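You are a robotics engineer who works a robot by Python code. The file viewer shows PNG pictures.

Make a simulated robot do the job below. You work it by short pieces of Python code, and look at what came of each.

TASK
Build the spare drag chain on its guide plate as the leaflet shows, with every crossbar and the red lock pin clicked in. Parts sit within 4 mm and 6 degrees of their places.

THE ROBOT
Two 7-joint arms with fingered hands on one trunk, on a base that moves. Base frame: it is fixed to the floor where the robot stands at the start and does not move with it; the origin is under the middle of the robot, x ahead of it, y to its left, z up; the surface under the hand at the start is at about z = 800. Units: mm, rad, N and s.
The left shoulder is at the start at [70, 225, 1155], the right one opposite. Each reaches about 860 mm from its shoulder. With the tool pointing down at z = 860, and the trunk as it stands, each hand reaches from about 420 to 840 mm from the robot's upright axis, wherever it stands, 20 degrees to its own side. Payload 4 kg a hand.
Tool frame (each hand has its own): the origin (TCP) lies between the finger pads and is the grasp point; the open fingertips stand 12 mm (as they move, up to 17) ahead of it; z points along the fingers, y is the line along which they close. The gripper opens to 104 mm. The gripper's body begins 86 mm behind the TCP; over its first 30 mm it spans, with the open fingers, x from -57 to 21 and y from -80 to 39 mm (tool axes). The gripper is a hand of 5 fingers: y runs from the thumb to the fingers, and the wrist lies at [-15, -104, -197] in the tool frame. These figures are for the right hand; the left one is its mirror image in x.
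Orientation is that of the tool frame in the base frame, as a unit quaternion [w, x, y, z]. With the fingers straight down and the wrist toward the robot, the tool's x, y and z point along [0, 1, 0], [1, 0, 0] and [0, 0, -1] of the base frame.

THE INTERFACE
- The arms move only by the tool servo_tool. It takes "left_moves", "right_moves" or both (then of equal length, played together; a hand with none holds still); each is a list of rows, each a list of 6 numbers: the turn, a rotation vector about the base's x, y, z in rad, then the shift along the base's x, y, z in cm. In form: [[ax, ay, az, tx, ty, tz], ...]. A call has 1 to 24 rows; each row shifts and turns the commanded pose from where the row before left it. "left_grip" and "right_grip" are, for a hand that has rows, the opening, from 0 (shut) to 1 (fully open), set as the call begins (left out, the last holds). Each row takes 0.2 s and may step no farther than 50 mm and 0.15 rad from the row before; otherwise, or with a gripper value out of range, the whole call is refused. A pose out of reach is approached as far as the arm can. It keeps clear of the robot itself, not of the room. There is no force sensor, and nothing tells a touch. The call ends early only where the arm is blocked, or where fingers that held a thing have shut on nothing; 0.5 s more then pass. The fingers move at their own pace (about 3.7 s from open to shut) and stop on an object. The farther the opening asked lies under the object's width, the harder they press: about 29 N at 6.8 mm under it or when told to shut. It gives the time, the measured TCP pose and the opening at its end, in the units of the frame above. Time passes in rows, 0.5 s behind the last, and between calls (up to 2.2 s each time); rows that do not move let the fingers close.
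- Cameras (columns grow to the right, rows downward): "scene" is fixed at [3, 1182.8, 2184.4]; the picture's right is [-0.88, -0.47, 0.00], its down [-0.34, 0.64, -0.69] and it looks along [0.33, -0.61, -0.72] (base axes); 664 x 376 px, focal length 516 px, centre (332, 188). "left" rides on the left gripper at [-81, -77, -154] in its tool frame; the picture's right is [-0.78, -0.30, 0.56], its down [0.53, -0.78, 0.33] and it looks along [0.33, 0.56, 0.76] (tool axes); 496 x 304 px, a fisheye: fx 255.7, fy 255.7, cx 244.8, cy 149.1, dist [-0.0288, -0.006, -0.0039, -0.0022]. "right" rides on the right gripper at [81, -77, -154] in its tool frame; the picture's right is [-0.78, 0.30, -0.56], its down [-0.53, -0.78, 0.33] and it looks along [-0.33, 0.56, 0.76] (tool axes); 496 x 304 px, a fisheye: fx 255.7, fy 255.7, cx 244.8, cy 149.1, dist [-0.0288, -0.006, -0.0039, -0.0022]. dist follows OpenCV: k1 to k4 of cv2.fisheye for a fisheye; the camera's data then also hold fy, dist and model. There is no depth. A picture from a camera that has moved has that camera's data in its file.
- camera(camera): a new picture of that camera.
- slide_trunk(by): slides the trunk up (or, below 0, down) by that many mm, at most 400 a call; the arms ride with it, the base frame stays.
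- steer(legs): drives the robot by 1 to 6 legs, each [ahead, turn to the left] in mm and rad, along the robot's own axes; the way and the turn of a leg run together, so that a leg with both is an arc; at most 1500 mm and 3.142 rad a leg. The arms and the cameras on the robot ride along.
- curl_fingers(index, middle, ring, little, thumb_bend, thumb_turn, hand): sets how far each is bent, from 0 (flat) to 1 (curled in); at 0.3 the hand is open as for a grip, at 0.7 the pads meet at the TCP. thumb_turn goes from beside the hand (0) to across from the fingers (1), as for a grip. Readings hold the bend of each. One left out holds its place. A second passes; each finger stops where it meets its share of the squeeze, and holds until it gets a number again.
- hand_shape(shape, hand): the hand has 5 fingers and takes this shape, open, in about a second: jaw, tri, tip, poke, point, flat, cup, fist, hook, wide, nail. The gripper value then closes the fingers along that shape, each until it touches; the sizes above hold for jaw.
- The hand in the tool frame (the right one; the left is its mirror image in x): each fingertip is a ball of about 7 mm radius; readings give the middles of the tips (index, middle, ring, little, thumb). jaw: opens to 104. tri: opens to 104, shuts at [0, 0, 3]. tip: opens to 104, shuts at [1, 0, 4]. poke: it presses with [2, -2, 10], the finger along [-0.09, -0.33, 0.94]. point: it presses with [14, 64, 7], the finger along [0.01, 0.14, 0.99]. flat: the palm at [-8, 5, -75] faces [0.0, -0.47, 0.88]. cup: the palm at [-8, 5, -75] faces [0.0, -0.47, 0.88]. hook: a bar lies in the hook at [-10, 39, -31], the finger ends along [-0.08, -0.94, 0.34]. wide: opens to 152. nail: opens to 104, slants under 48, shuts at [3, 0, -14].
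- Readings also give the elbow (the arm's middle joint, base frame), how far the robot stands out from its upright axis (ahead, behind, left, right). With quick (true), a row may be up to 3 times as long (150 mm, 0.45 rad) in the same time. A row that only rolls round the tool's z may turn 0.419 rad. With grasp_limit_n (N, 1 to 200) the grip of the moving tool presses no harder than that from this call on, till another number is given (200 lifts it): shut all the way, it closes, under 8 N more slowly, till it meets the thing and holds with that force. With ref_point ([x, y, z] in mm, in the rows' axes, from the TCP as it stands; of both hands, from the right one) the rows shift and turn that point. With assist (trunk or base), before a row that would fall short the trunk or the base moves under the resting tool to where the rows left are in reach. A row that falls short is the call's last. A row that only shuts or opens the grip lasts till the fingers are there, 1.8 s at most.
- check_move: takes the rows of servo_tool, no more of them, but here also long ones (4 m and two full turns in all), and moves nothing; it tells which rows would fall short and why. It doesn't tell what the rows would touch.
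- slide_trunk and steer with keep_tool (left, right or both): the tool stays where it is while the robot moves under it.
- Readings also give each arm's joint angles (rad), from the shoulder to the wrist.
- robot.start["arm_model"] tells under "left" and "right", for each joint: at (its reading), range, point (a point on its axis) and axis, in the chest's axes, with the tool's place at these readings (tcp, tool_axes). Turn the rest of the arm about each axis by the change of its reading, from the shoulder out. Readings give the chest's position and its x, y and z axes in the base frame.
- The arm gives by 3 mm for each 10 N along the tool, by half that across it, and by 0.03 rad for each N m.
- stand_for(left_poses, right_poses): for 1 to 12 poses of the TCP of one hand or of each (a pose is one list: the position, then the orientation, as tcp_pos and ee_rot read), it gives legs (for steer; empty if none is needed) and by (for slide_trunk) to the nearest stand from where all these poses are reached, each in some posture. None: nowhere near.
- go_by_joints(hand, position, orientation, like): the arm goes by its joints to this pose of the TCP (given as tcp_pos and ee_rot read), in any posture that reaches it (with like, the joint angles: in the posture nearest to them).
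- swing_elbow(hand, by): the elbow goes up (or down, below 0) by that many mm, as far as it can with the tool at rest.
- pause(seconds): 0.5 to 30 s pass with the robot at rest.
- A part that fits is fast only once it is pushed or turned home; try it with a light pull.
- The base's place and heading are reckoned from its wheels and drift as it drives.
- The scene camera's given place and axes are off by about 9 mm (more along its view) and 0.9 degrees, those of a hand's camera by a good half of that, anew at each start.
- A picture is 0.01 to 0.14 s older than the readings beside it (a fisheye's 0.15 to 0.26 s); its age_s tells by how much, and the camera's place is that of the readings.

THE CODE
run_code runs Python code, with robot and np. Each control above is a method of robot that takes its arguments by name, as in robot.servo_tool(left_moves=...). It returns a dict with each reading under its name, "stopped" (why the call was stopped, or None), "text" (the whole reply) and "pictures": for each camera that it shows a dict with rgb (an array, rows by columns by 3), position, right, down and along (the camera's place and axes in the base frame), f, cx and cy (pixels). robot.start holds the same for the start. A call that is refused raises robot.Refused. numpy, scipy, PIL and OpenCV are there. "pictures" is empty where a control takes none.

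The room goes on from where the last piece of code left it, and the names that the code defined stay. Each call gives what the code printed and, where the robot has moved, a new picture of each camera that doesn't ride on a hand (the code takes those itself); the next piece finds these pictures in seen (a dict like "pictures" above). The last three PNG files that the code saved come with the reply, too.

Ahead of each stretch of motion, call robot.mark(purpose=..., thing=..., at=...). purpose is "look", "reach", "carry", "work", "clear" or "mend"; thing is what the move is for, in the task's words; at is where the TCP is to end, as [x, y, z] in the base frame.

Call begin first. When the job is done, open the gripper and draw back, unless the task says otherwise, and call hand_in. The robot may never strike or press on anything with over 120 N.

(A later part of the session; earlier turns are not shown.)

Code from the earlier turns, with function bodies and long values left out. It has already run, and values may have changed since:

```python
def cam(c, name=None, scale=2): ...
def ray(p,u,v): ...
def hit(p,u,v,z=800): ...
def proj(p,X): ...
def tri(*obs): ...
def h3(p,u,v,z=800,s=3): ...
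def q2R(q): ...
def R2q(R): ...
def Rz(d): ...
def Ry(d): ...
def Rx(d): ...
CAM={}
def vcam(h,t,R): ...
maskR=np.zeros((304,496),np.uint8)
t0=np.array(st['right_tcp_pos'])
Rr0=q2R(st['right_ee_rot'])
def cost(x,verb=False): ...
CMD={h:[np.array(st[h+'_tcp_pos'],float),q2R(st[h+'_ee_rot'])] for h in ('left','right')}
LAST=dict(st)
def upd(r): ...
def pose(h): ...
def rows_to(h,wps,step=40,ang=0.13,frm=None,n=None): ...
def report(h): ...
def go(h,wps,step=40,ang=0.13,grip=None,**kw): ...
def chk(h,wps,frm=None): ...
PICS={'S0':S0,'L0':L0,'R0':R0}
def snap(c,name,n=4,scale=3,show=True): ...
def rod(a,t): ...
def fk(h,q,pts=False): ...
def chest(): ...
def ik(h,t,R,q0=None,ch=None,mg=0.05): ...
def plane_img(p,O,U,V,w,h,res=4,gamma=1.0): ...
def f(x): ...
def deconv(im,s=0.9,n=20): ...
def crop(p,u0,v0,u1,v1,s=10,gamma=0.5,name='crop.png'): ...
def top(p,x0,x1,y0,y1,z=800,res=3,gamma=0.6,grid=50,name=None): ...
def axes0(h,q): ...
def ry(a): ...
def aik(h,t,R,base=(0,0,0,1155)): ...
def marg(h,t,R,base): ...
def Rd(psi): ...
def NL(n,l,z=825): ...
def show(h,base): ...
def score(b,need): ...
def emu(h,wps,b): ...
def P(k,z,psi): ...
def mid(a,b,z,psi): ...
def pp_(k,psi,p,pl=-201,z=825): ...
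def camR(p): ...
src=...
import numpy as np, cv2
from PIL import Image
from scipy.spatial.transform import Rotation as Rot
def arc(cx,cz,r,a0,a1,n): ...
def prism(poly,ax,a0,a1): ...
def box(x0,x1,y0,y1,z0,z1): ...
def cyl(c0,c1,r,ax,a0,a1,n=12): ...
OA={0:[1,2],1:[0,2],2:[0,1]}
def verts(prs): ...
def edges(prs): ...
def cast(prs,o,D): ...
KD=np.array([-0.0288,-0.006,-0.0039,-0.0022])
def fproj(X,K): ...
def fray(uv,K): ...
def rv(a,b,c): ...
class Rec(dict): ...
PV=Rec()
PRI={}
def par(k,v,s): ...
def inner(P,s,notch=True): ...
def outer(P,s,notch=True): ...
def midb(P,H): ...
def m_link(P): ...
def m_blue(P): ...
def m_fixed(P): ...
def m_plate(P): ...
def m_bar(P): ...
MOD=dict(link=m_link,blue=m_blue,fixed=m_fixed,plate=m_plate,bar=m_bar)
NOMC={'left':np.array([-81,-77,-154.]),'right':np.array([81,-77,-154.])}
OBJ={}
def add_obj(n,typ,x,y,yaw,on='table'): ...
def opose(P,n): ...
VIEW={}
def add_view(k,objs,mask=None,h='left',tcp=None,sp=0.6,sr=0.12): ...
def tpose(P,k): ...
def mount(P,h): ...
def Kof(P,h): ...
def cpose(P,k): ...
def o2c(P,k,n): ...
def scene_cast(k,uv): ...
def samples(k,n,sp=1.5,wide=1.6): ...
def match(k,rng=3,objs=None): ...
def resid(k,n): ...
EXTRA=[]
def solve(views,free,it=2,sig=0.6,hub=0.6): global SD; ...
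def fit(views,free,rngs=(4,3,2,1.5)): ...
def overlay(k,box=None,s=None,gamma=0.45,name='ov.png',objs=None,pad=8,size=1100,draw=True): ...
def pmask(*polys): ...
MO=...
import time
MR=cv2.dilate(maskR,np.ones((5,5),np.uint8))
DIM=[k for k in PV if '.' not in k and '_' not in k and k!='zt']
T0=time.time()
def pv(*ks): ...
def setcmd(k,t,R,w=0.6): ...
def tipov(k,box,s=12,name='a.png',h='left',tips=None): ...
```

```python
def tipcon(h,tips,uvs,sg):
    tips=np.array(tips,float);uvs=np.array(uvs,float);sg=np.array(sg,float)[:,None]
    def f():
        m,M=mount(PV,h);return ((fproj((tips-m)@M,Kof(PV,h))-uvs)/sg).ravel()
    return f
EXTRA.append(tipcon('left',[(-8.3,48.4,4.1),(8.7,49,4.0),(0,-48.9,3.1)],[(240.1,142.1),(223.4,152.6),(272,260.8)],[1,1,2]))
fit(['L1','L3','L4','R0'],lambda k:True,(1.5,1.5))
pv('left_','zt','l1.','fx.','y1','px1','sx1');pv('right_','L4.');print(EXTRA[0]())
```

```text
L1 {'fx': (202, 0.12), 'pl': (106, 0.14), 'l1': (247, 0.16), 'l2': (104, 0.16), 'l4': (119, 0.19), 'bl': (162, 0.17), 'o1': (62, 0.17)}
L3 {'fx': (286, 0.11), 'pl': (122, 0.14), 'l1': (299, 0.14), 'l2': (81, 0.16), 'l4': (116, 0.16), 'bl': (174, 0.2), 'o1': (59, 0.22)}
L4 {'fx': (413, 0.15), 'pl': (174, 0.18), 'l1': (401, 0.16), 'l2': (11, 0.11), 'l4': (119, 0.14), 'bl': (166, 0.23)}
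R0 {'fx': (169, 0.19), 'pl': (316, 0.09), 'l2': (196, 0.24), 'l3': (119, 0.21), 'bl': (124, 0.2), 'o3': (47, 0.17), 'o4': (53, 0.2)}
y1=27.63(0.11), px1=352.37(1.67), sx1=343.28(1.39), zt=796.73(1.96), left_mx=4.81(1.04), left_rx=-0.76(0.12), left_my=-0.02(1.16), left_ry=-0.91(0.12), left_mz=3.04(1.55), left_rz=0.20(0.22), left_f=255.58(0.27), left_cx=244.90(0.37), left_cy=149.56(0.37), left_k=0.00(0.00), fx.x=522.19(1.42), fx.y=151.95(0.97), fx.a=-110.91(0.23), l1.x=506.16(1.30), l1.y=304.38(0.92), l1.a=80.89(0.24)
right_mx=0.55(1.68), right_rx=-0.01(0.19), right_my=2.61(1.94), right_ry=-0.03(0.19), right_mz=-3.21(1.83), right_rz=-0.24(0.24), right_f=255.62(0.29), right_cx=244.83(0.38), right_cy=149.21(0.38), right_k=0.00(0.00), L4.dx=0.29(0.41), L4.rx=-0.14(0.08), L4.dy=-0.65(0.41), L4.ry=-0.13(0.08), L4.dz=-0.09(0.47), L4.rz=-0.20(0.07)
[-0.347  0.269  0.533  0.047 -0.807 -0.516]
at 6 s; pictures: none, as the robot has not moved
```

```python
def grasp_pose(n,dx=-4,z=23):
    t,R=opose(PV,n);return t+R@[dx,0,z],Rd(PV[n+'.a']-90)
def grip(h,v,**kw):
    r=upd(robot.servo_tool(**{h+'_moves':[[0]*6],h+'_grip':v},**kw));report(h);print(r[h+'_fingertips']);return r
def shot(k,objs,mask,h='left',n=12,show=False):
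    snap(h,k,n=n,show=show);add_view(k,objs,mask,h);setcmd(k,*CMD[h]);VIEW[k]['cmd']=(CMD[h][0].copy(),CMD[h][1].copy())
t,R=grasp_pose('l1');print(t)
robot.mark(purpose='reach',thing='first chain link',at=t.tolist())
go('left',[(t+[0,0,28],R,15),(t,R,14)])
shot('L5',['fx','pl','l1'],MO)
grip('left',0.0,grasp_limit_n=15)
shot('L6',['fx','pl','l1'],MO,show=True)
```

```text
[505.529 300.428 819.73 ]
left t 6.9 pos [506.  300.8 821.4] err [0.471 0.372 1.67 ] rot err deg [0.087 0.074 0.346] open 84.0 stopped None
left t 9.2 pos [505.9 300.8 821.8] err [0.371 0.372 2.07 ] rot err deg [0.    0.    0.346] open 48.0 stopped None
[[-8.0, 29.8, 4.1], [8.5, 29.5, 3.5], [25.1, -6.4, -60.6], [36.3, -7.1, -65.8], [0.5, -34.4, 2.8]]
at 9 s; pictures: scene, L6.png
```

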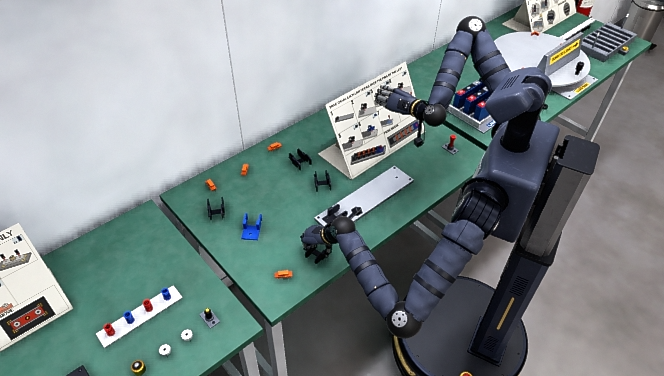

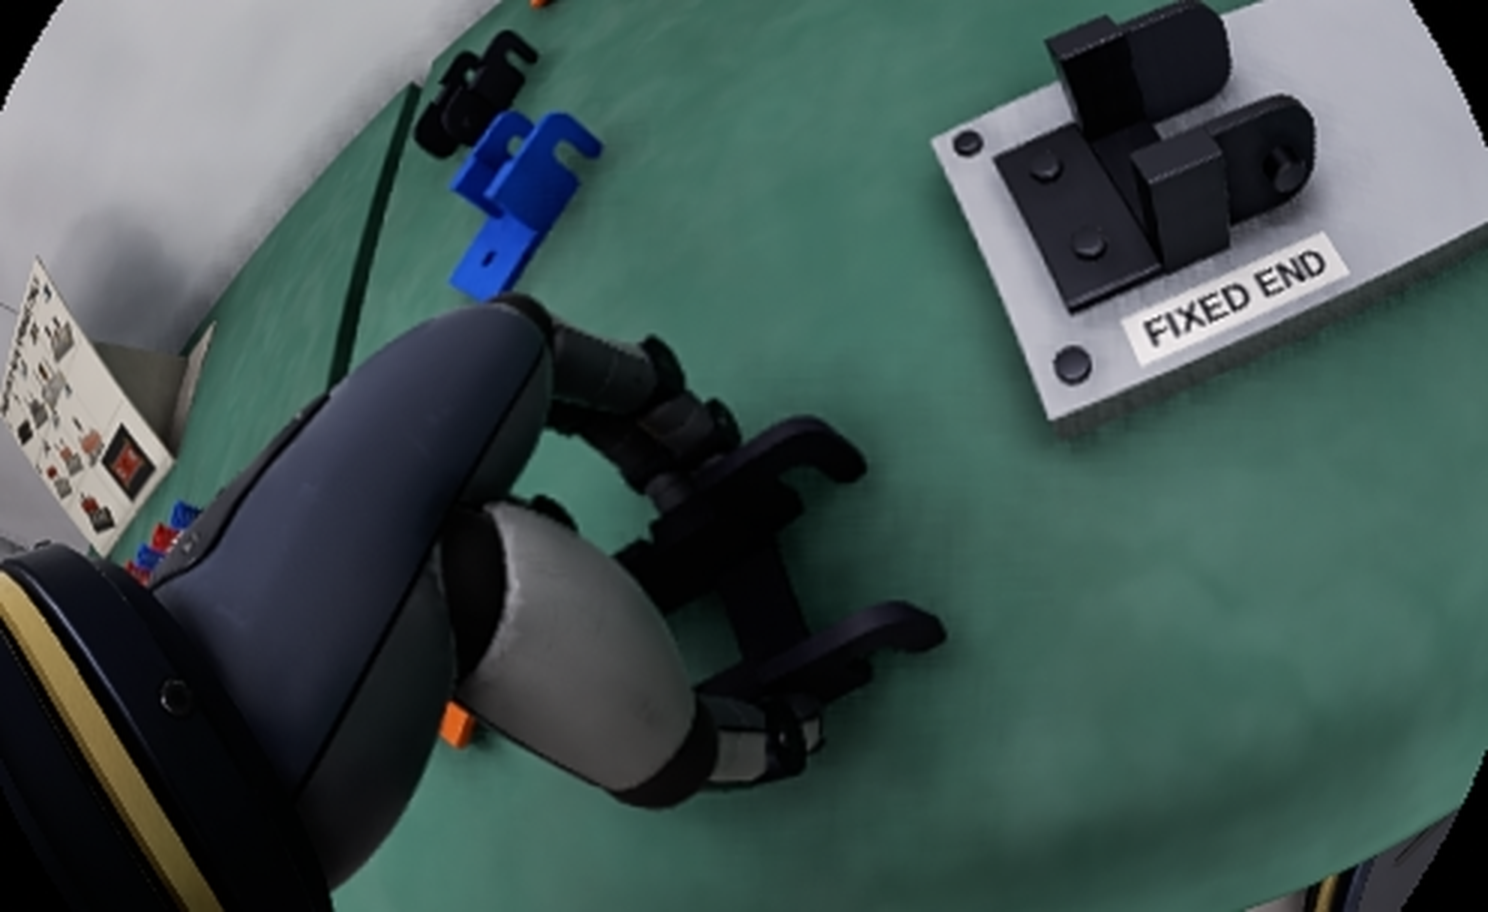

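```python
MC=pmask([(0,540),(150,560),(260,410),(420,320),(500,288),(560,310),(660,332),(740,410),(742,440),(660,510),(580,500),(610,555),(680,640),(700,695),(800,695),(830,740),(800,785),(620,810),(470,700),(340,912),(0,912)])
LINK_R0=np.diag([1.,-1,-1])
def add_held(n,typ,xyz,R0=LINK_R0,s=3):
    for c,v in zip('xyz',xyz): par(n+'.'+c,v,5);par(n+'.r'+c,0,s)
    OBJ[n]=dict(typ=typ,on='tool',pn=n,R0=R0)
add_held('h1','link',[4,0,23])
VIEW['L5']['objs']=['fx','pl','l1','bl','l4'];VIEW['L6']['objs']=['fx','pl','h1','bl','l4'];VIEW['L6']['mask']=MC
fit(['L5','L6'],lambda k:k.split('.')[0] in('L5','L6','h1'),(4,3,2))
ALL=['L1','L3','L4','L5','L6','R0']
fit(ALL,lambda k:True,(2,1.5,1.5))
pv('left_','zt','l1.','fx.','y1','pt');pv('h1.');pv('L5.','L6.')
a=overlay('L5',[190,125,330,275],6,name=None);b=overlay('L6',[190,125,330,275],6,name=None);Image.fromarray(np.hstack([a,b])).save('a.png')
```

```text
L5 {'fx': (497, 0.16), 'pl': (149, 0.22), 'l1': (311, 0.23), 'bl': (169, 0.21), 'l4': (104, 0.15)}
L6 {'fx': (492, 0.15), 'pl': (149, 0.2), 'h1': (286, 0.24), 'bl': (168, 0.17), 'l4': (98, 0.14)}
L1 {'fx': (200, 0.13), 'pl': (105, 0.17), 'l1': (248, 0.15), 'l2': (105, 0.16), 'l4': (117, 0.17), 'bl': (167, 0.18), 'o1': (62, 0.15)}
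L3 {'fx': (285, 0.12), 'pl': (122, 0.17), 'l1': (299, 0.15), 'l2': (80, 0.15), 'l4': (116, 0.18), 'bl': (174, 0.2), 'o1': (56, 0.23)}
L4 {'fx': (409, 0.14), 'pl': (174, 0.19), 'l1': (402, 0.16), 'l2': (11, 0.17), 'l4': (120, 0.13), 'bl': (168, 0.21)}
L5 {'fx': (494, 0.13), 'pl': (150, 0.21), 'l1': (293, 0.19), 'bl': (168, 0.2), 'l4': (101, 0.15)}
L6 {'fx': (492, 0.14), 'pl': (150, 0.23), 'h1': (264, 0.2), 'bl': (169, 0.18), 'l4': (97, 0.14)}
R0 {'fx': (171, 0.2), 'pl': (316, 0.1), 'l2': (199, 0.26), 'l3': (117, 0.21), 'bl': (131, 0.17), 'o3': (46, 0.17), 'o4': (54, 0.23)}
y1=27.57(0.08), pt=13.86(0.28), zt=796.94(1.61), left_mx=5.17(0.95), left_rx=-0.72(0.11), left_my=0.64(1.07), left_ry=-0.99(0.11), left_mz=3.48(1.41), left_rz=0.16(0.21), left_f=255.53(0.25), left_cx=244.98(0.37), left_cy=149.58(0.35), left_k=0.00(0.00), fx.x=522.32(1.27), fx.y=152.95(0.82), fx.a=-110.88(0.21), l1.x=506.30(1.17), l1.y=304.91(0.81), l1.a=80.91(0.22)
h1.x=5.25(0.89), h1.rx=0.43(0.23), h1.y=-1.16(1.10), h1.ry=-0.15(0.35), h1.z=21.45(1.54), h1.rz=-0.31(0.26)
L5.dx=0.19(0.31), L5.rx=-0.06(0.07), L5.dy=-0.74(0.30), L5.ry=0.08(0.06), L5.dz=0.92(0.36), L5.rz=0.06(0.06), L6.dx=0.12(0.32), L6.rx=-0.04(0.08), L6.dy=-0.65(0.31), L6.ry=0.04(0.07), L6.dz=-0.92(0.37), L6.rz=0.06(0.06)
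at 9 s; pictures: a.png
```

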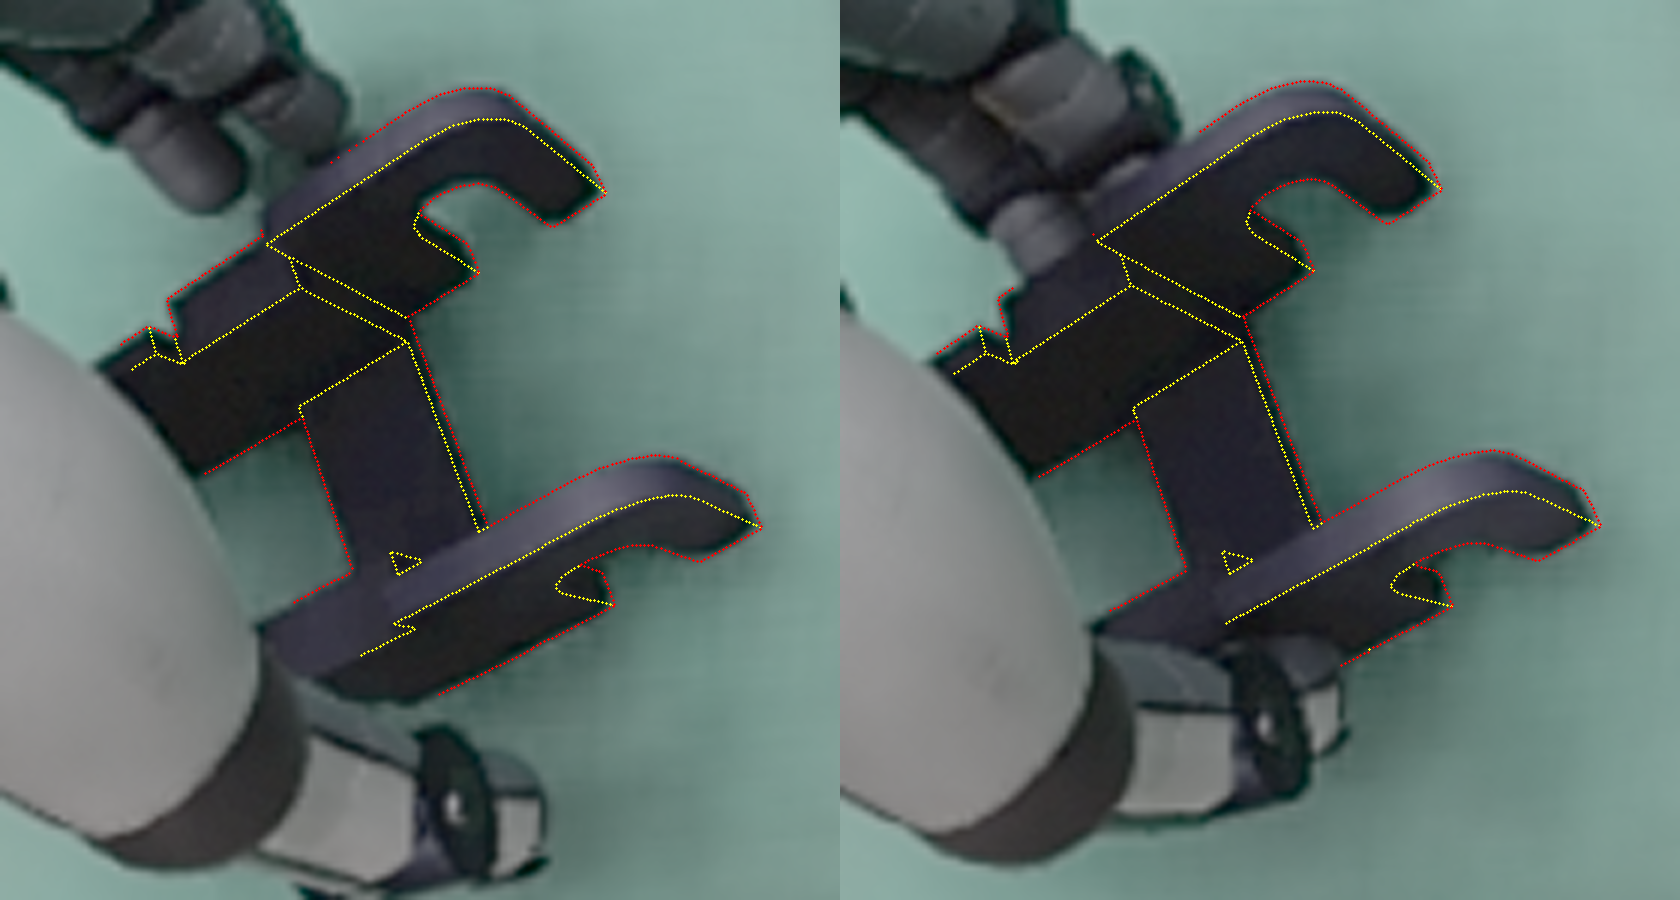

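```python
def loosen(k,sp=2.0,sr=0.3):
    for c in 'xyz': PRI[k+'.d'+c]=(0.,sp);PRI[k+'.r'+c]=(0.,sr)
loosen('L3');loosen('L5',1.5,0.15)
PITCH=54.0
def held_T(n): return np.array([PV[n+'.'+c] for c in 'xyz']),rv(*[PV[n+'.r'+c] for c in 'xyz'])@OBJ[n]['R0']
def tcp_for(n,t,R):
    ht,hR=held_T(n);TR=R@hR.T;return t-TR@ht,TR
def seat(i,dz=0,fx='fx'):
    t,R=opose(PV,fx);return t+R@[PITCH*i,0,dz],R
def yaw_of(R): return np.degrees(np.arctan2(R[1,1],R[0,1]))
def arc_path(h,t1,R1,dpsi,zmid,lift=25,via=None,step=38,ang=0.145,R0=None):
    t0,R0=CMD[h];t1=np.array(t1,float);w=[]
    if lift>0:
        w+=[(t0+[0,0,lift*0.35],R0),(t0+[0,0,lift],R0)];t0=t0+[0,0,lift]
    s=np.linspace(0,1,400)[:,None]
    c1=np.r_[t0[:2],zmid];c2=np.r_[t1[:2],zmid];cm=(c1+c2)/2 if via is None else np.array(via,float)
    B=(1-s)**4*t0+4*s*(1-s)**3*c1+6*s**2*(1-s)**2*cm+4*s**3*(1-s)*c2+s**4*t1
    rest=Rot.from_matrix((Rz(dpsi)@R0).T@R1).as_rotvec();assert np.linalg.norm(rest)<0.7,rest
    tot=abs(np.radians(dpsi))+np.linalg.norm(rest);s=s[:,0]
    c=np.r_[0,np.cumsum(np.maximum(np.linalg.norm(np.diff(B,axis=0),axis=1)/step,tot/399/ang))]
    n=int(np.ceil(c[-1]))
    for x in np.interp(np.linspace(0,c[-1],n+1)[1:],c,s):
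        w.append((np.array([np.interp(x,s,B[:,j]) for j in range(3)]),Rz(dpsi*x)@R0@Rot.from_rotvec(rest*x).as_matrix()))
    return w
def chkp(h,w):
    k=max(1,int(np.ceil(len(w)/20)));ww=w[k-1::k]+([w[-1]] if len(w)%k else [])
    rows,_=rows_to(h,ww,400,1.5);r=robot.check_move(**{h+'_moves':rows});s=r['text'].split('\n')[0];print(len(w),s);return s.startswith('every')
def run(h,w,**kw):
    assert chkp(h,w);return go(h,w,step=49,ang=0.1495,**kw)
t,R=tcp_for('h1',*seat(1,42));print(t,yaw_of(R))
w=arc_path('left',t,R,-192,900)
robot.mark(purpose='carry',thing='first chain link',at=tcp_for('h1',*seat(1))[0].tolist())
r=run('left',w);print(r['left_joint angles'])
```

```text
[504.058 107.796 874.245] 158.81825215882796
26 every row is in reach
left t 15.3 pos [503.7 107.7 874.6] err [-0.358 -0.096  0.355] rot err deg [-0.027  0.368  0.246] open 47.4 stopped None
[1.497, 0.239, -1.723, 1.141, 1.925, -1.95, -2.567]
at 15 s; pictures: scene
```

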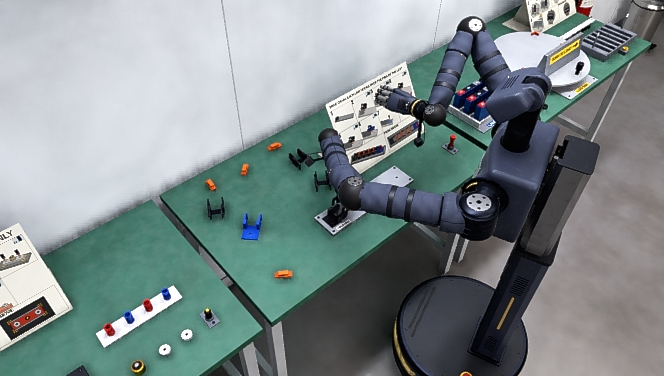

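```python
add_held('h1b','link',[PV['h1.'+c] for c in 'xyz'])
shot('L7',['fx','pl','h1b'],MC,show=True)
fit(['L7'],lambda k:k.split('.')[0] in('L7','h1b'),(4,3,2))
ALL.append('L7')
fit(ALL,lambda k:True,(2,1.5,1.5))
pv('left_','zt','fx.','y1','pt');pv('h1b.');pv('L7.')
overlay('L7',[190,60,496,304],5,name='a.png');
```

```text
L7 {'fx': (340, 0.54), 'pl': (220, 0.94), 'h1b': (285, 0.22)}
L1 {'fx': (199, 0.13), 'pl': (105, 0.16), 'l1': (247, 0.16), 'l2': (106, 0.17), 'l4': (119, 0.2), 'bl': (165, 0.17), 'o1': (62, 0.16)}
L3 {'fx': (286, 0.12), 'pl': (122, 0.17), 'l1': (300, 0.14), 'l2': (79, 0.16), 'l4': (116, 0.15), 'bl': (174, 0.2), 'o1': (48, 0.19)}
L4 {'fx': (409, 0.15), 'pl': (174, 0.2), 'l1': (404, 0.15), 'l2': (11, 0.16), 'l4': (122, 0.13), 'bl': (168, 0.22)}
L5 {'fx': (496, 0.14), 'pl': (150, 0.24), 'l1': (290, 0.19), 'bl': (168, 0.2), 'l4': (97, 0.14)}
L6 {'fx': (491, 0.14), 'pl': (151, 0.26), 'h1': (262, 0.2), 'bl': (169, 0.19), 'l4': (98, 0.14)}
R0 {'fx': (168, 0.2), 'pl': (316, 0.11), 'l2': (199, 0.27), 'l3': (119, 0.21), 'bl': (133, 0.19), 'o3': (48, 0.17), 'o4': (53, 0.22)}
L7 {'fx': (314, 0.47), 'pl': (189, 0.64), 'h1b': (297, 0.21)}
y1=27.57(0.08), pt=14.02(0.27), zt=797.19(1.07), left_mx=4.87(0.58), left_rx=-0.79(0.11), left_my=0.72(0.50), left_ry=-1.03(0.10), left_mz=3.13(0.90), left_rz=0.02(0.21), left_f=255.48(0.25), left_cx=244.79(0.36), left_cy=149.50(0.35), left_k=0.00(0.00), fx.x=522.25(0.44), fx.y=152.57(0.41), fx.a=-110.92(0.20)
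h1b.x=3.94(0.47), h1b.rx=0.34(0.20), h1b.y=-1.59(0.51), h1b.ry=-4.05(0.32), h1b.z=28.64(1.00), h1b.rz=-0.93(0.25)
L7.dx=-0.09(0.58), L7.rx=0.15(0.11), L7.dy=0.11(0.54), L7.ry=-0.03(0.11), L7.dz=1.01(0.39), L7.rz=0.43(0.10)
at 15 s; pictures: L7.png, a.png
```

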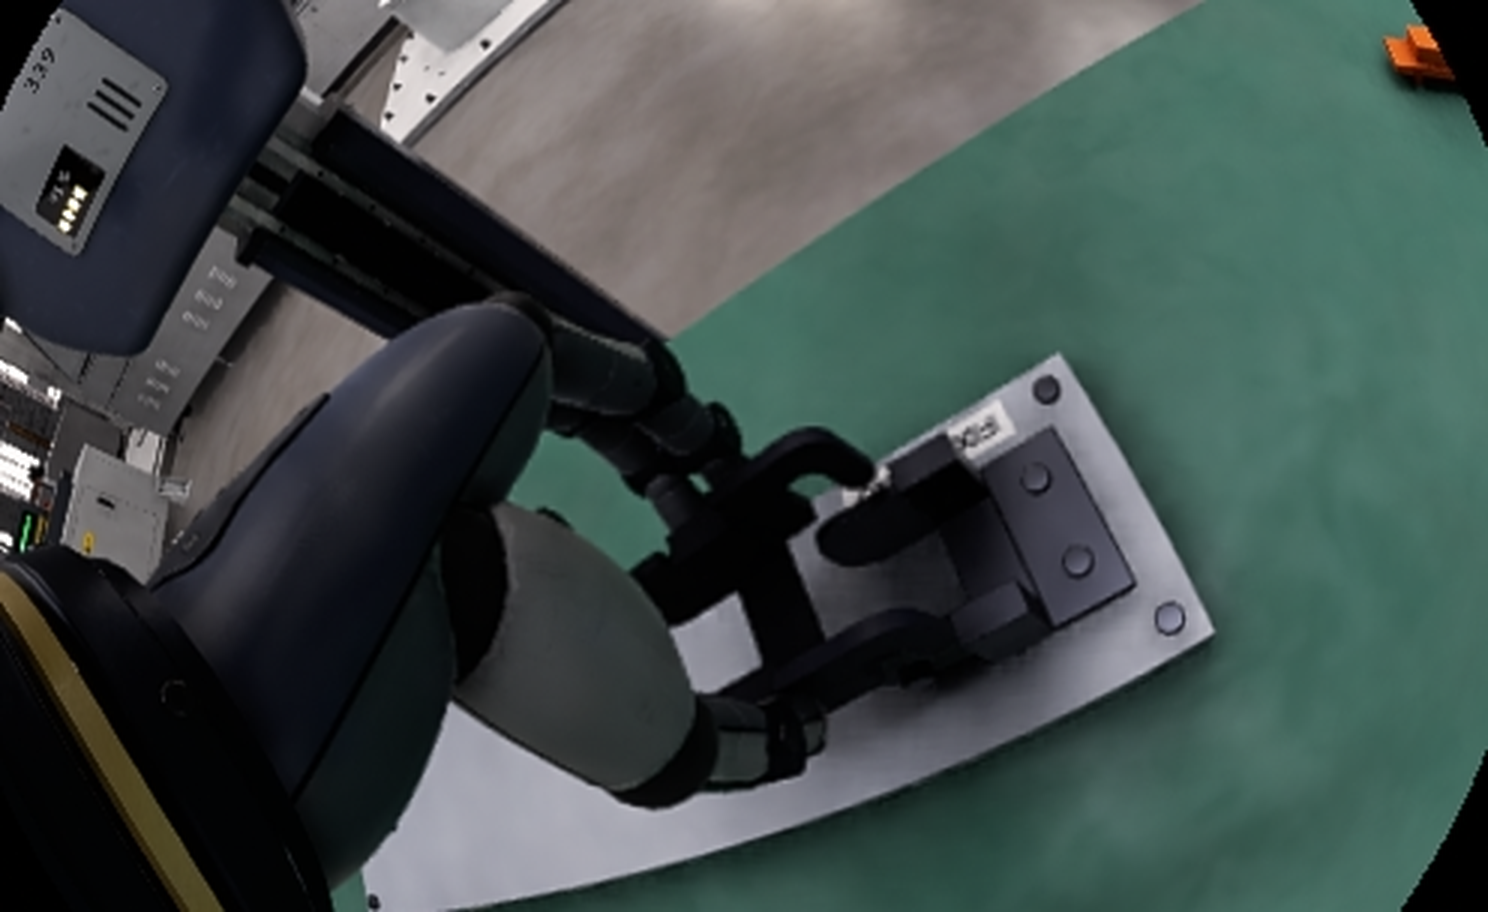

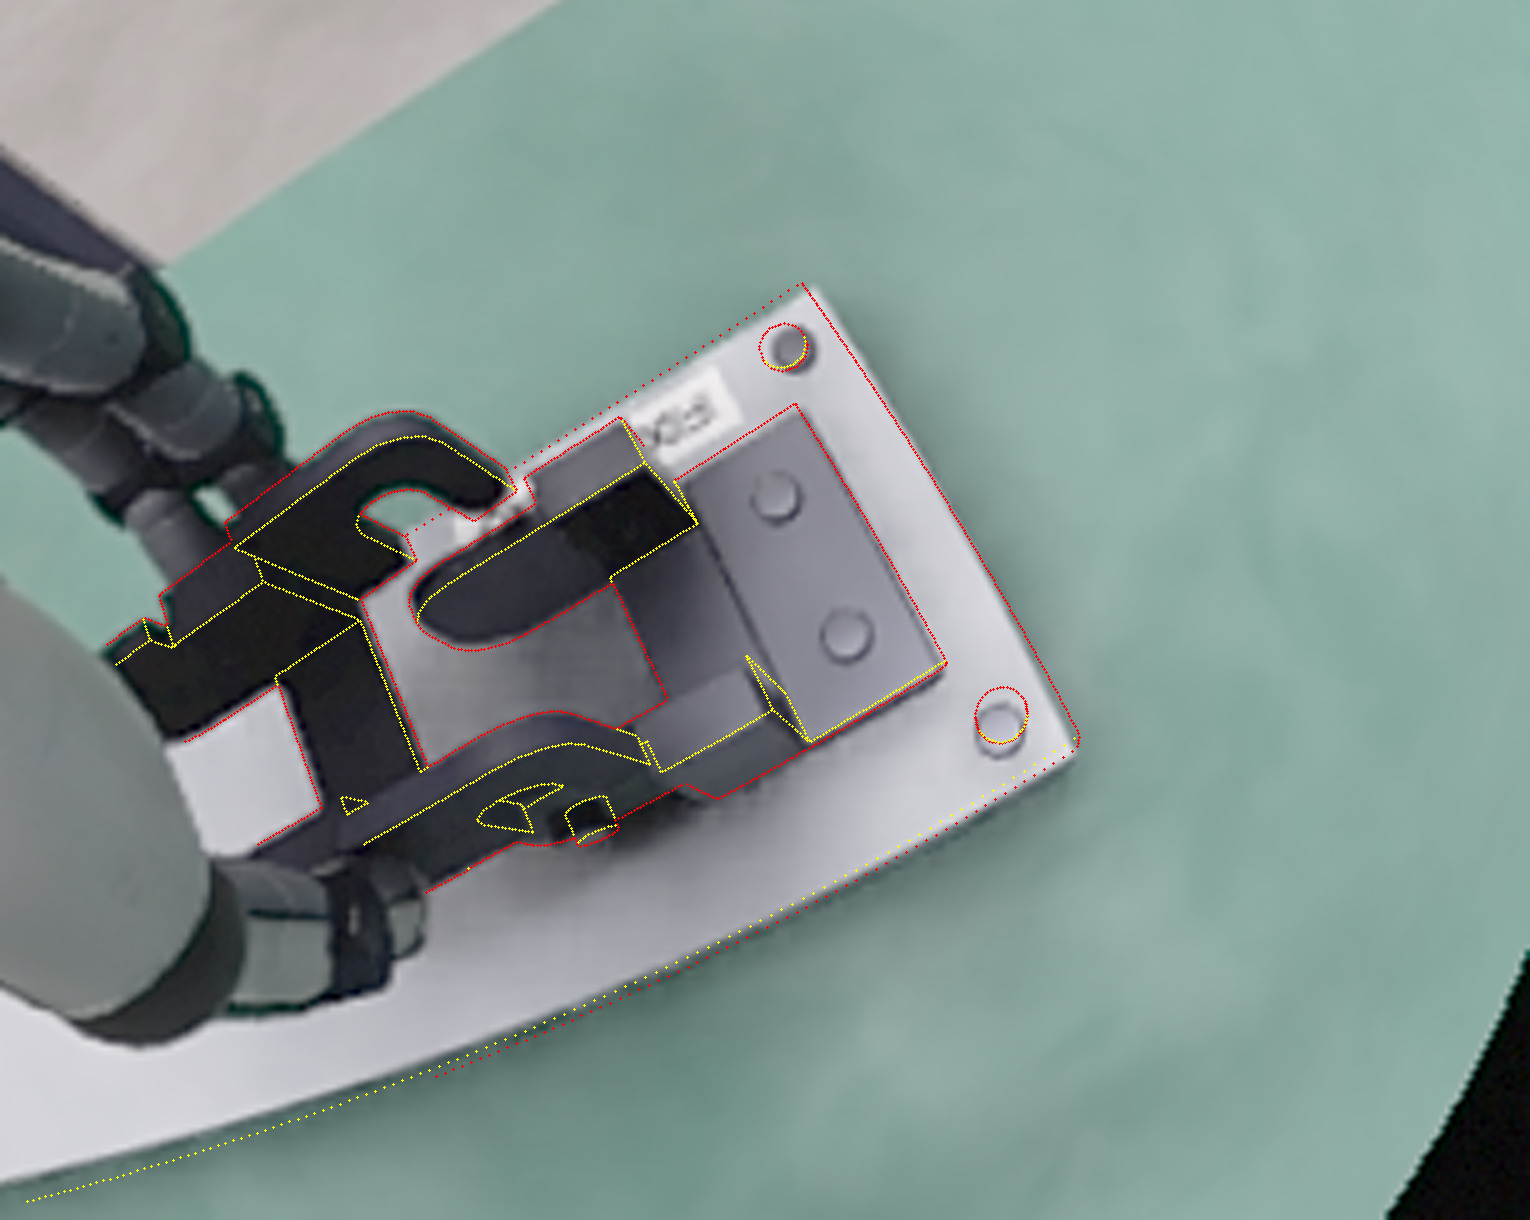

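```python
print(LAST['left_fingertips'],LAST['left_bend'],PICS['L6']['tips'].tolist())
loosen('L7',2,1.0)
fit(['L7'],lambda k:k.split('.')[0] in('L7','h1b'),(5,5,4,3,2))
fit(ALL,lambda k:True,(2,1.5,1.5))
pv('left_','zt','fx.','y1','pt','sx1','px1');pv('h1b.');pv('L7.');pv('L4.');pv('L1.');pv('L6.')
overlay('L7',[100,100,420,304],5,name='a.png');
a=crop(PICS['L6'],180,100,330,275,6,0.45,None);b=crop(PICS['L7'],180,100,330,275,6,0.45,None);Image.fromarray(np.hstack([a,b])).save('b.png')
```

```text
[[-8.0, 29.8, 4.1], [8.5, 29.5, 3.5], [24.8, -4.5, -65.5], [36.5, -4.3, -71.3], [0.5, -34.4, 2.8]] [0.52, 0.53, 1.0, 1.0, 0.51, 1.0] [[-8.0, 29.8, 4.1], [8.5, 29.5, 3.5], [25.1, -6.4, -60.6], [36.3, -7.1, -65.8], [0.5, -34.4, 2.8]]
L7 {'fx': (398, 0.21), 'pl': (215, 0.3), 'h1b': (307, 0.23)}
L1 {'fx': (198, 0.12), 'pl': (105, 0.18), 'l1': (247, 0.16), 'l2': (105, 0.16), 'l4': (119, 0.18), 'bl': (166, 0.17), 'o1': (62, 0.15)}
L3 {'fx': (286, 0.13), 'pl': (121, 0.18), 'l1': (300, 0.16), 'l2': (79, 0.16), 'l4': (116, 0.17), 'bl': (182, 0.19), 'o1': (54, 0.2)}
L4 {'fx': (413, 0.13), 'pl': (174, 0.22), 'l1': (407, 0.14), 'l2': (11, 0.16), 'l4': (122, 0.13), 'bl': (168, 0.23)}
L5 {'fx': (496, 0.14), 'pl': (149, 0.28), 'l1': (290, 0.2), 'bl': (169, 0.2), 'l4': (97, 0.15)}
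L6 {'fx': (491, 0.13), 'pl': (152, 0.29), 'h1': (263, 0.2), 'bl': (170, 0.19), 'l4': (98, 0.14)}
R0 {'fx': (169, 0.2), 'pl': (316, 0.11), 'l2': (199, 0.26), 'l3': (120, 0.21), 'bl': (134, 0.2), 'o3': (48, 0.13), 'o4': (55, 0.22)}
L7 {'fx': (412, 0.18), 'pl': (212, 0.27), 'h1b': (297, 0.22)}
y1=27.56(0.08), px1=351.58(1.54), pt=13.86(0.28), sx1=342.39(1.22), zt=798.24(1.29), left_mx=4.84(0.77), left_rx=-0.78(0.11), left_my=0.03(0.75), left_ry=-0.99(0.11), left_mz=2.82(1.09), left_rz=0.16(0.21), left_f=255.58(0.25), left_cx=244.88(0.36), left_cy=149.55(0.35), left_k=0.00(0.00), fx.x=521.58(0.85), fx.y=152.69(0.69), fx.a=-110.87(0.21)
h1b.x=3.85(0.67), h1b.rx=0.32(0.20), h1b.y=-2.07(0.76), h1b.ry=-4.02(0.31), h1b.z=28.04(1.19), h1b.rz=-0.76(0.26)
L7.dx=0.01(1.51), L7.rx=-0.06(0.17), L7.dy=0.38(1.11), L7.ry=0.39(0.21), L7.dz=0.51(0.49), L7.rz=2.72(0.11)
L4.dx=-0.03(0.35), L4.rx=-0.12(0.08), L4.dy=-0.03(0.36), L4.ry=-0.17(0.07), L4.dz=0.35(0.38), L4.rz=-0.23(0.06)
L1.dx=0.02(0.47), L1.rx=0.06(0.08), L1.dy=0.66(0.46), L1.ry=-0.02(0.08), L1.dz=-0.19(0.53), L1.rz=0.02(0.07)
L6.dx=-0.01(0.37), L6.rx=-0.04(0.08), L6.dy=-0.66(0.37), L6.ry=0.05(0.07), L6.dz=-0.58(0.43), L6.rz=0.08(0.06)
at 15 s; pictures: a.png, b.png
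```

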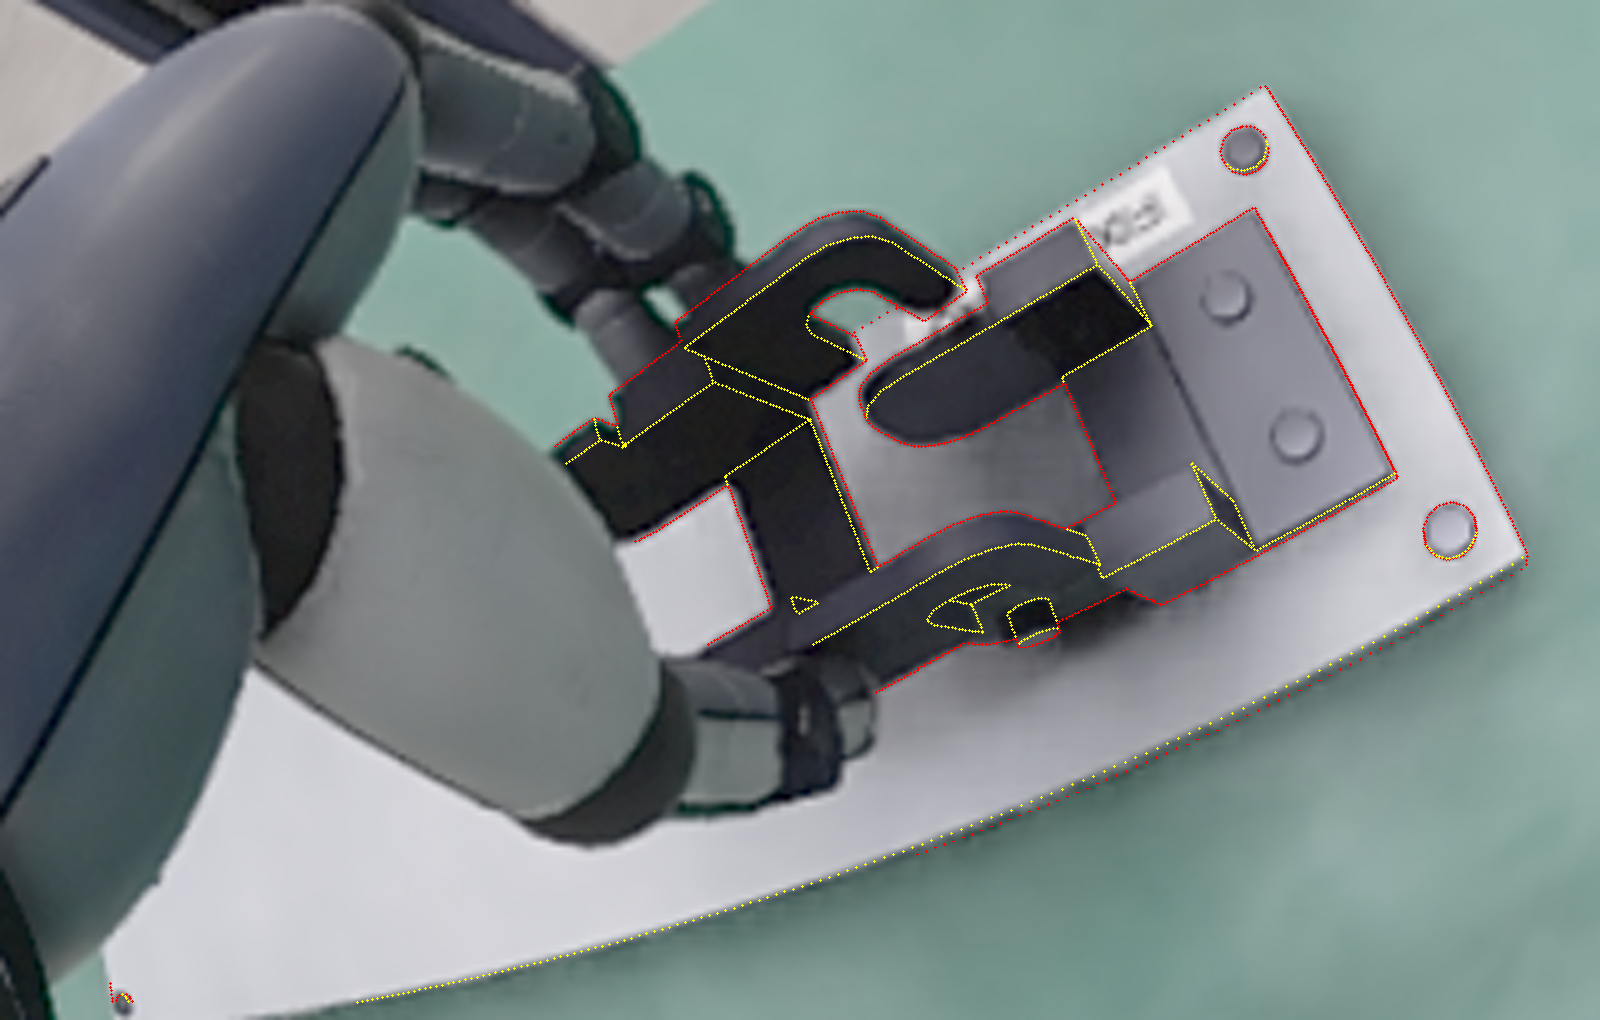

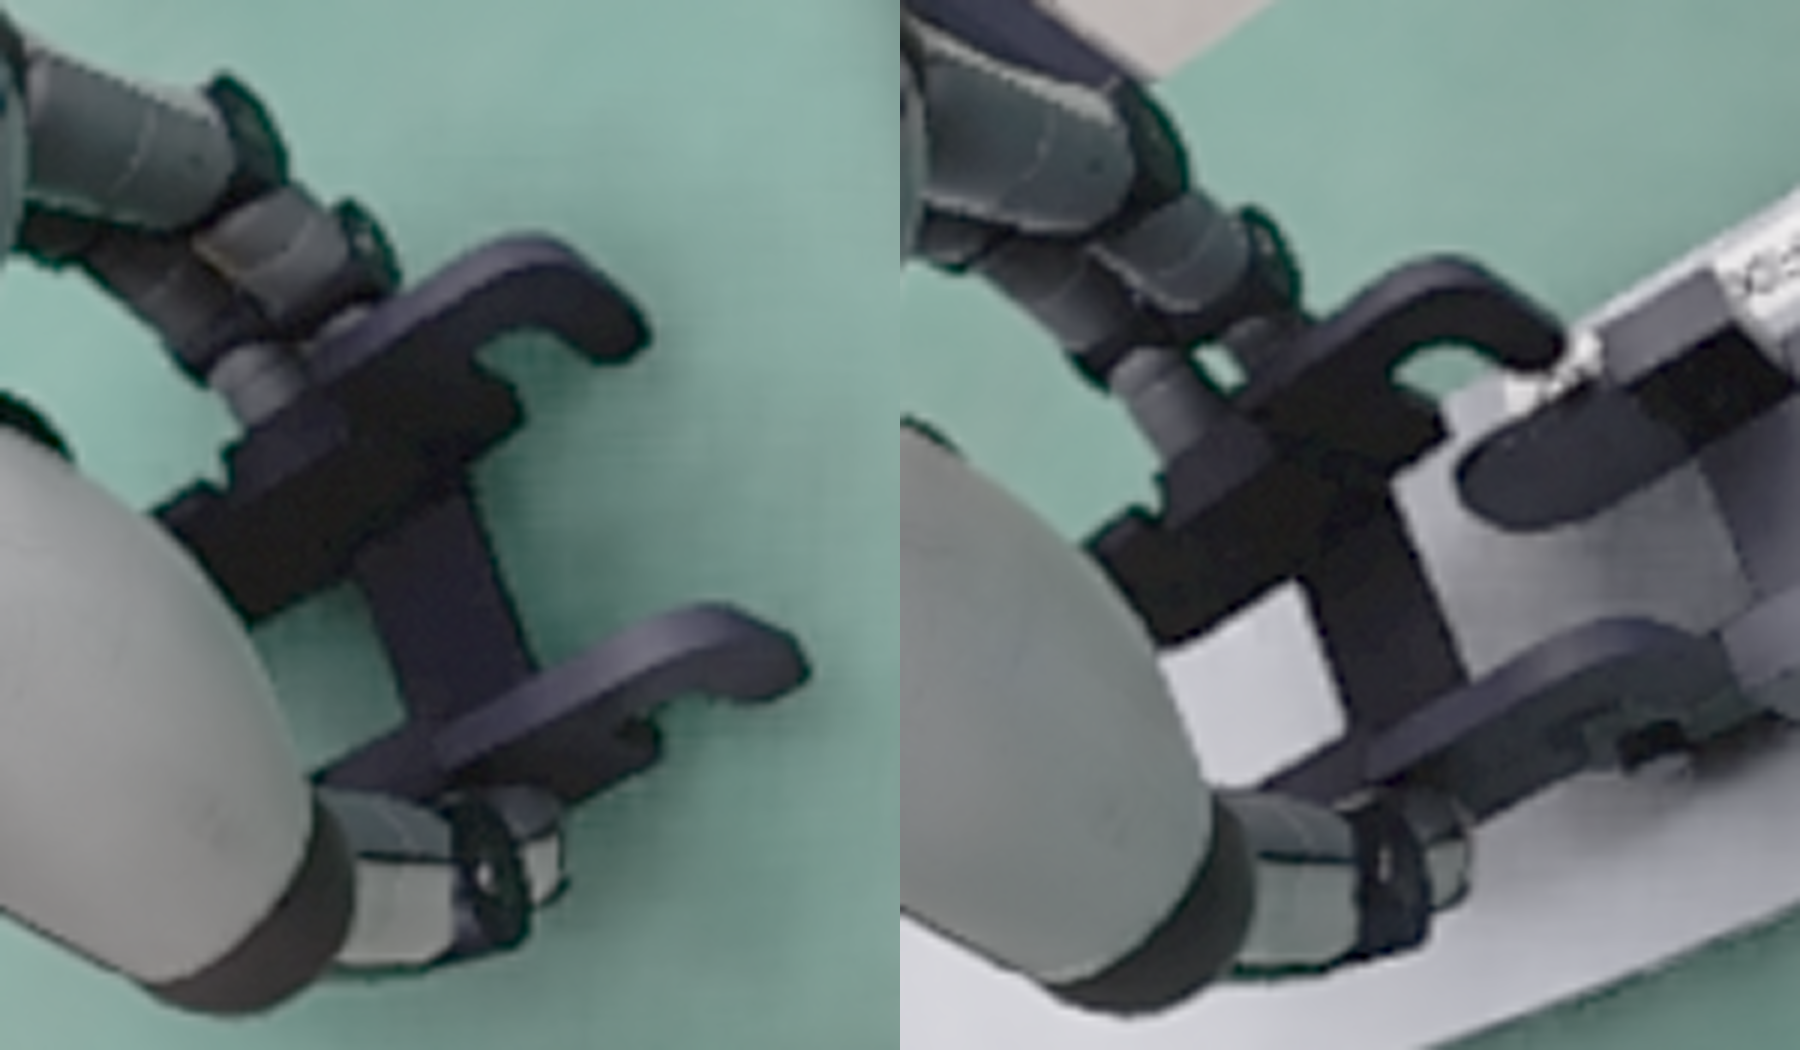

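```python
def settle(w): return w+[w[-1]]
def rel(k,n,ref='fx'):
    t,R,K=o2c(PV,k,n);t0,R0,K=o2c(PV,k,ref);return R0.T@(t-t0),np.degrees(Rot.from_matrix(R0.T@R).as_rotvec())
def copy_held(new,old): 
    add_held(new,OBJ[old]['typ'],[PV[old+'.'+c] for c in 'xyz'],OBJ[old]['R0'],5)
    for c in 'xyz': PV[new+'.r'+c]=PV[old+'.r'+c]
t,R=tcp_for('h1b',*seat(1,36.5));print(t,yaw_of(R))
r=run('left',settle([(t,R)]));print(r['left_joint angles'],r['left_fingertips'])
copy_held('h1c','h1b');shot('L8',['fx','pl','h1c'],MC);loosen('L8',1,0.3)
fit(['L8'],lambda k:k.split('.')[0] in('L8','h1c'),(5,4,3,2,1.5))
pv('h1c.');pv('L8.');print(rel('L8','h1c'))
overlay('L8',[100,100,420,304],5,name='a.png');
```

```text
[502.691 108.344 876.309] 158.35442288299265
2 every row is in reach
left t 15.8 pos [501.6 108.6 876.8] err [-1.091  0.256  0.491] rot err deg [0.092 0.001 0.096] open 47.4 stopped None
[1.517, 0.265, -1.737, 1.155, 1.974, -1.925, -2.616] [[-8.0, 29.8, 4.1], [8.5, 29.5, 3.5], [24.8, -4.5, -65.5], [36.5, -4.3, -71.3], [0.5, -34.4, 2.8]]
L8 {'fx': (407, 0.18), 'pl': (245, 0.19), 'h1c': (293, 0.22)}
h1c.x=3.87(0.13), h1c.rx=0.34(0.18), h1c.y=-2.01(0.18), h1c.ry=-4.14(0.28), h1c.z=28.16(0.29), h1c.rz=-0.75(0.14)
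L8.dx=0.95(0.17), L8.rx=0.59(0.10), L8.dy=-0.25(0.11), L8.ry=-0.10(0.15), L8.dz=-1.51(0.22), L8.rz=0.06(0.07)
(array([53.615,  0.494, 35.09 ]), array([-0.11 ,  0.803, -0.002]))
at 16 s; pictures: scene, a.png
```

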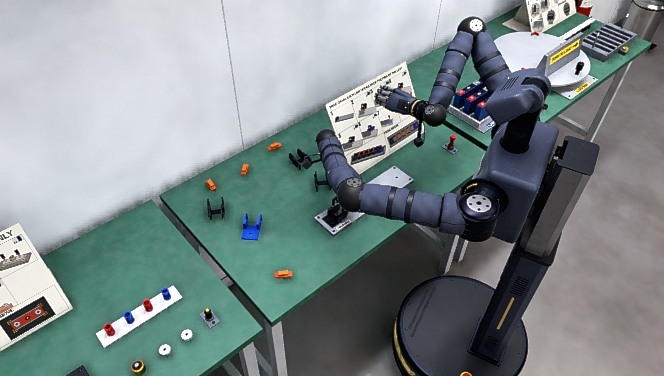

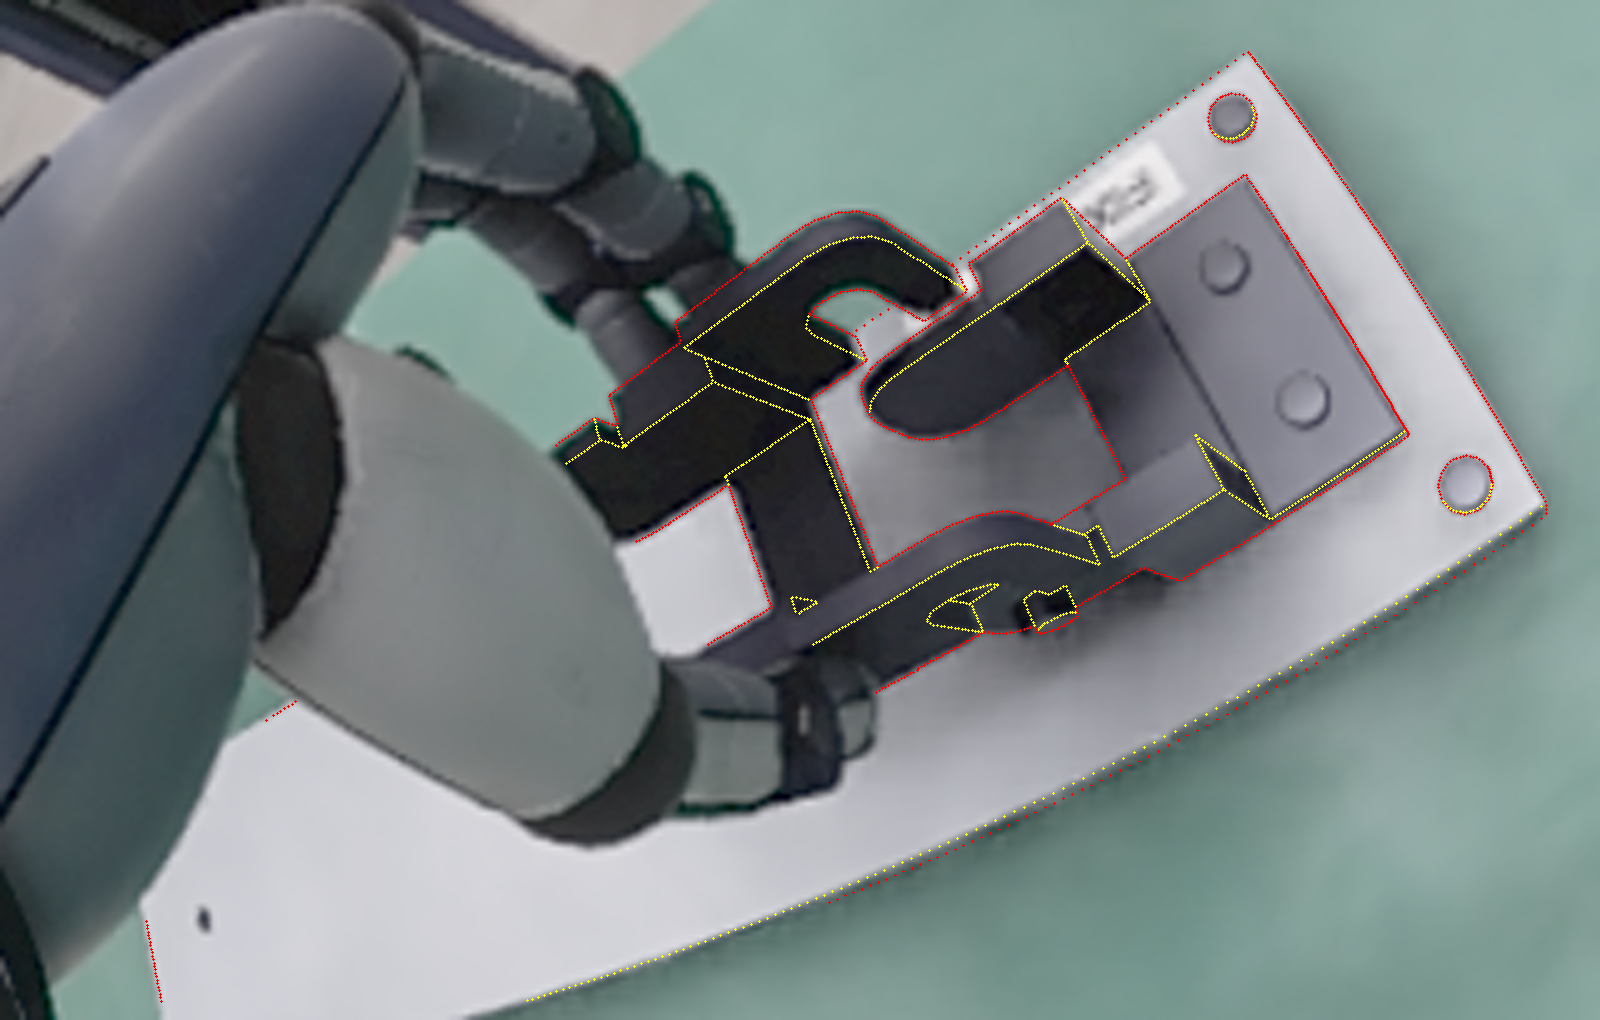

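```python
def check(k,hn,old,others,ref='fx',mask=None,box=[190,100,420,290],s=6,free=()):
    copy_held(hn,old);shot(k,others+[hn],MC if mask is None else mask);loosen(k,1.5,0.4)
    fit([k],lambda q:q.split('.')[0] in(k,hn)+tuple(free),(4,3,2,1.5))
    pv(hn+'.');pv(k+'.');print('rel',rel(k,hn,ref))
    if s: overlay(k,box,s,name='a.png')
Rf=opose(PV,'fx')[1]
t=CMD['left'][0]+Rf@[0.2,-0.3,0];R=CMD['left'][1]
r=go('left',[(t+[0,0,-1],R),(t+[0,0,-19],R,4.5)])
check('L9','h1d','h1c',['fx','pl'])
```

```text
left t 17.1 pos [502.1 109.  857.9] err [-0.239  0.736  0.591] rot err deg [0.285 0.132 0.183] open 47.4 stopped None
L9 {'fx': (401, 0.17), 'pl': (274, 0.23), 'h1d': (241, 0.23)}
h1d.x=3.81(0.15), h1d.rx=0.34(0.25), h1d.y=-2.04(0.22), h1d.ry=-3.87(0.40), h1d.z=28.15(0.35), h1d.rz=-0.94(0.26)
L9.dx=0.40(0.14), L9.rx=0.23(0.11), L9.dy=-0.30(0.09), L9.ry=0.23(0.16), L9.dz=1.46(0.23), L9.rz=-0.12(0.06)
rel (array([54.199, -0.024, 18.906]), array([-0.294,  0.054,  0.117]))
at 17 s; pictures: scene, a.png
```

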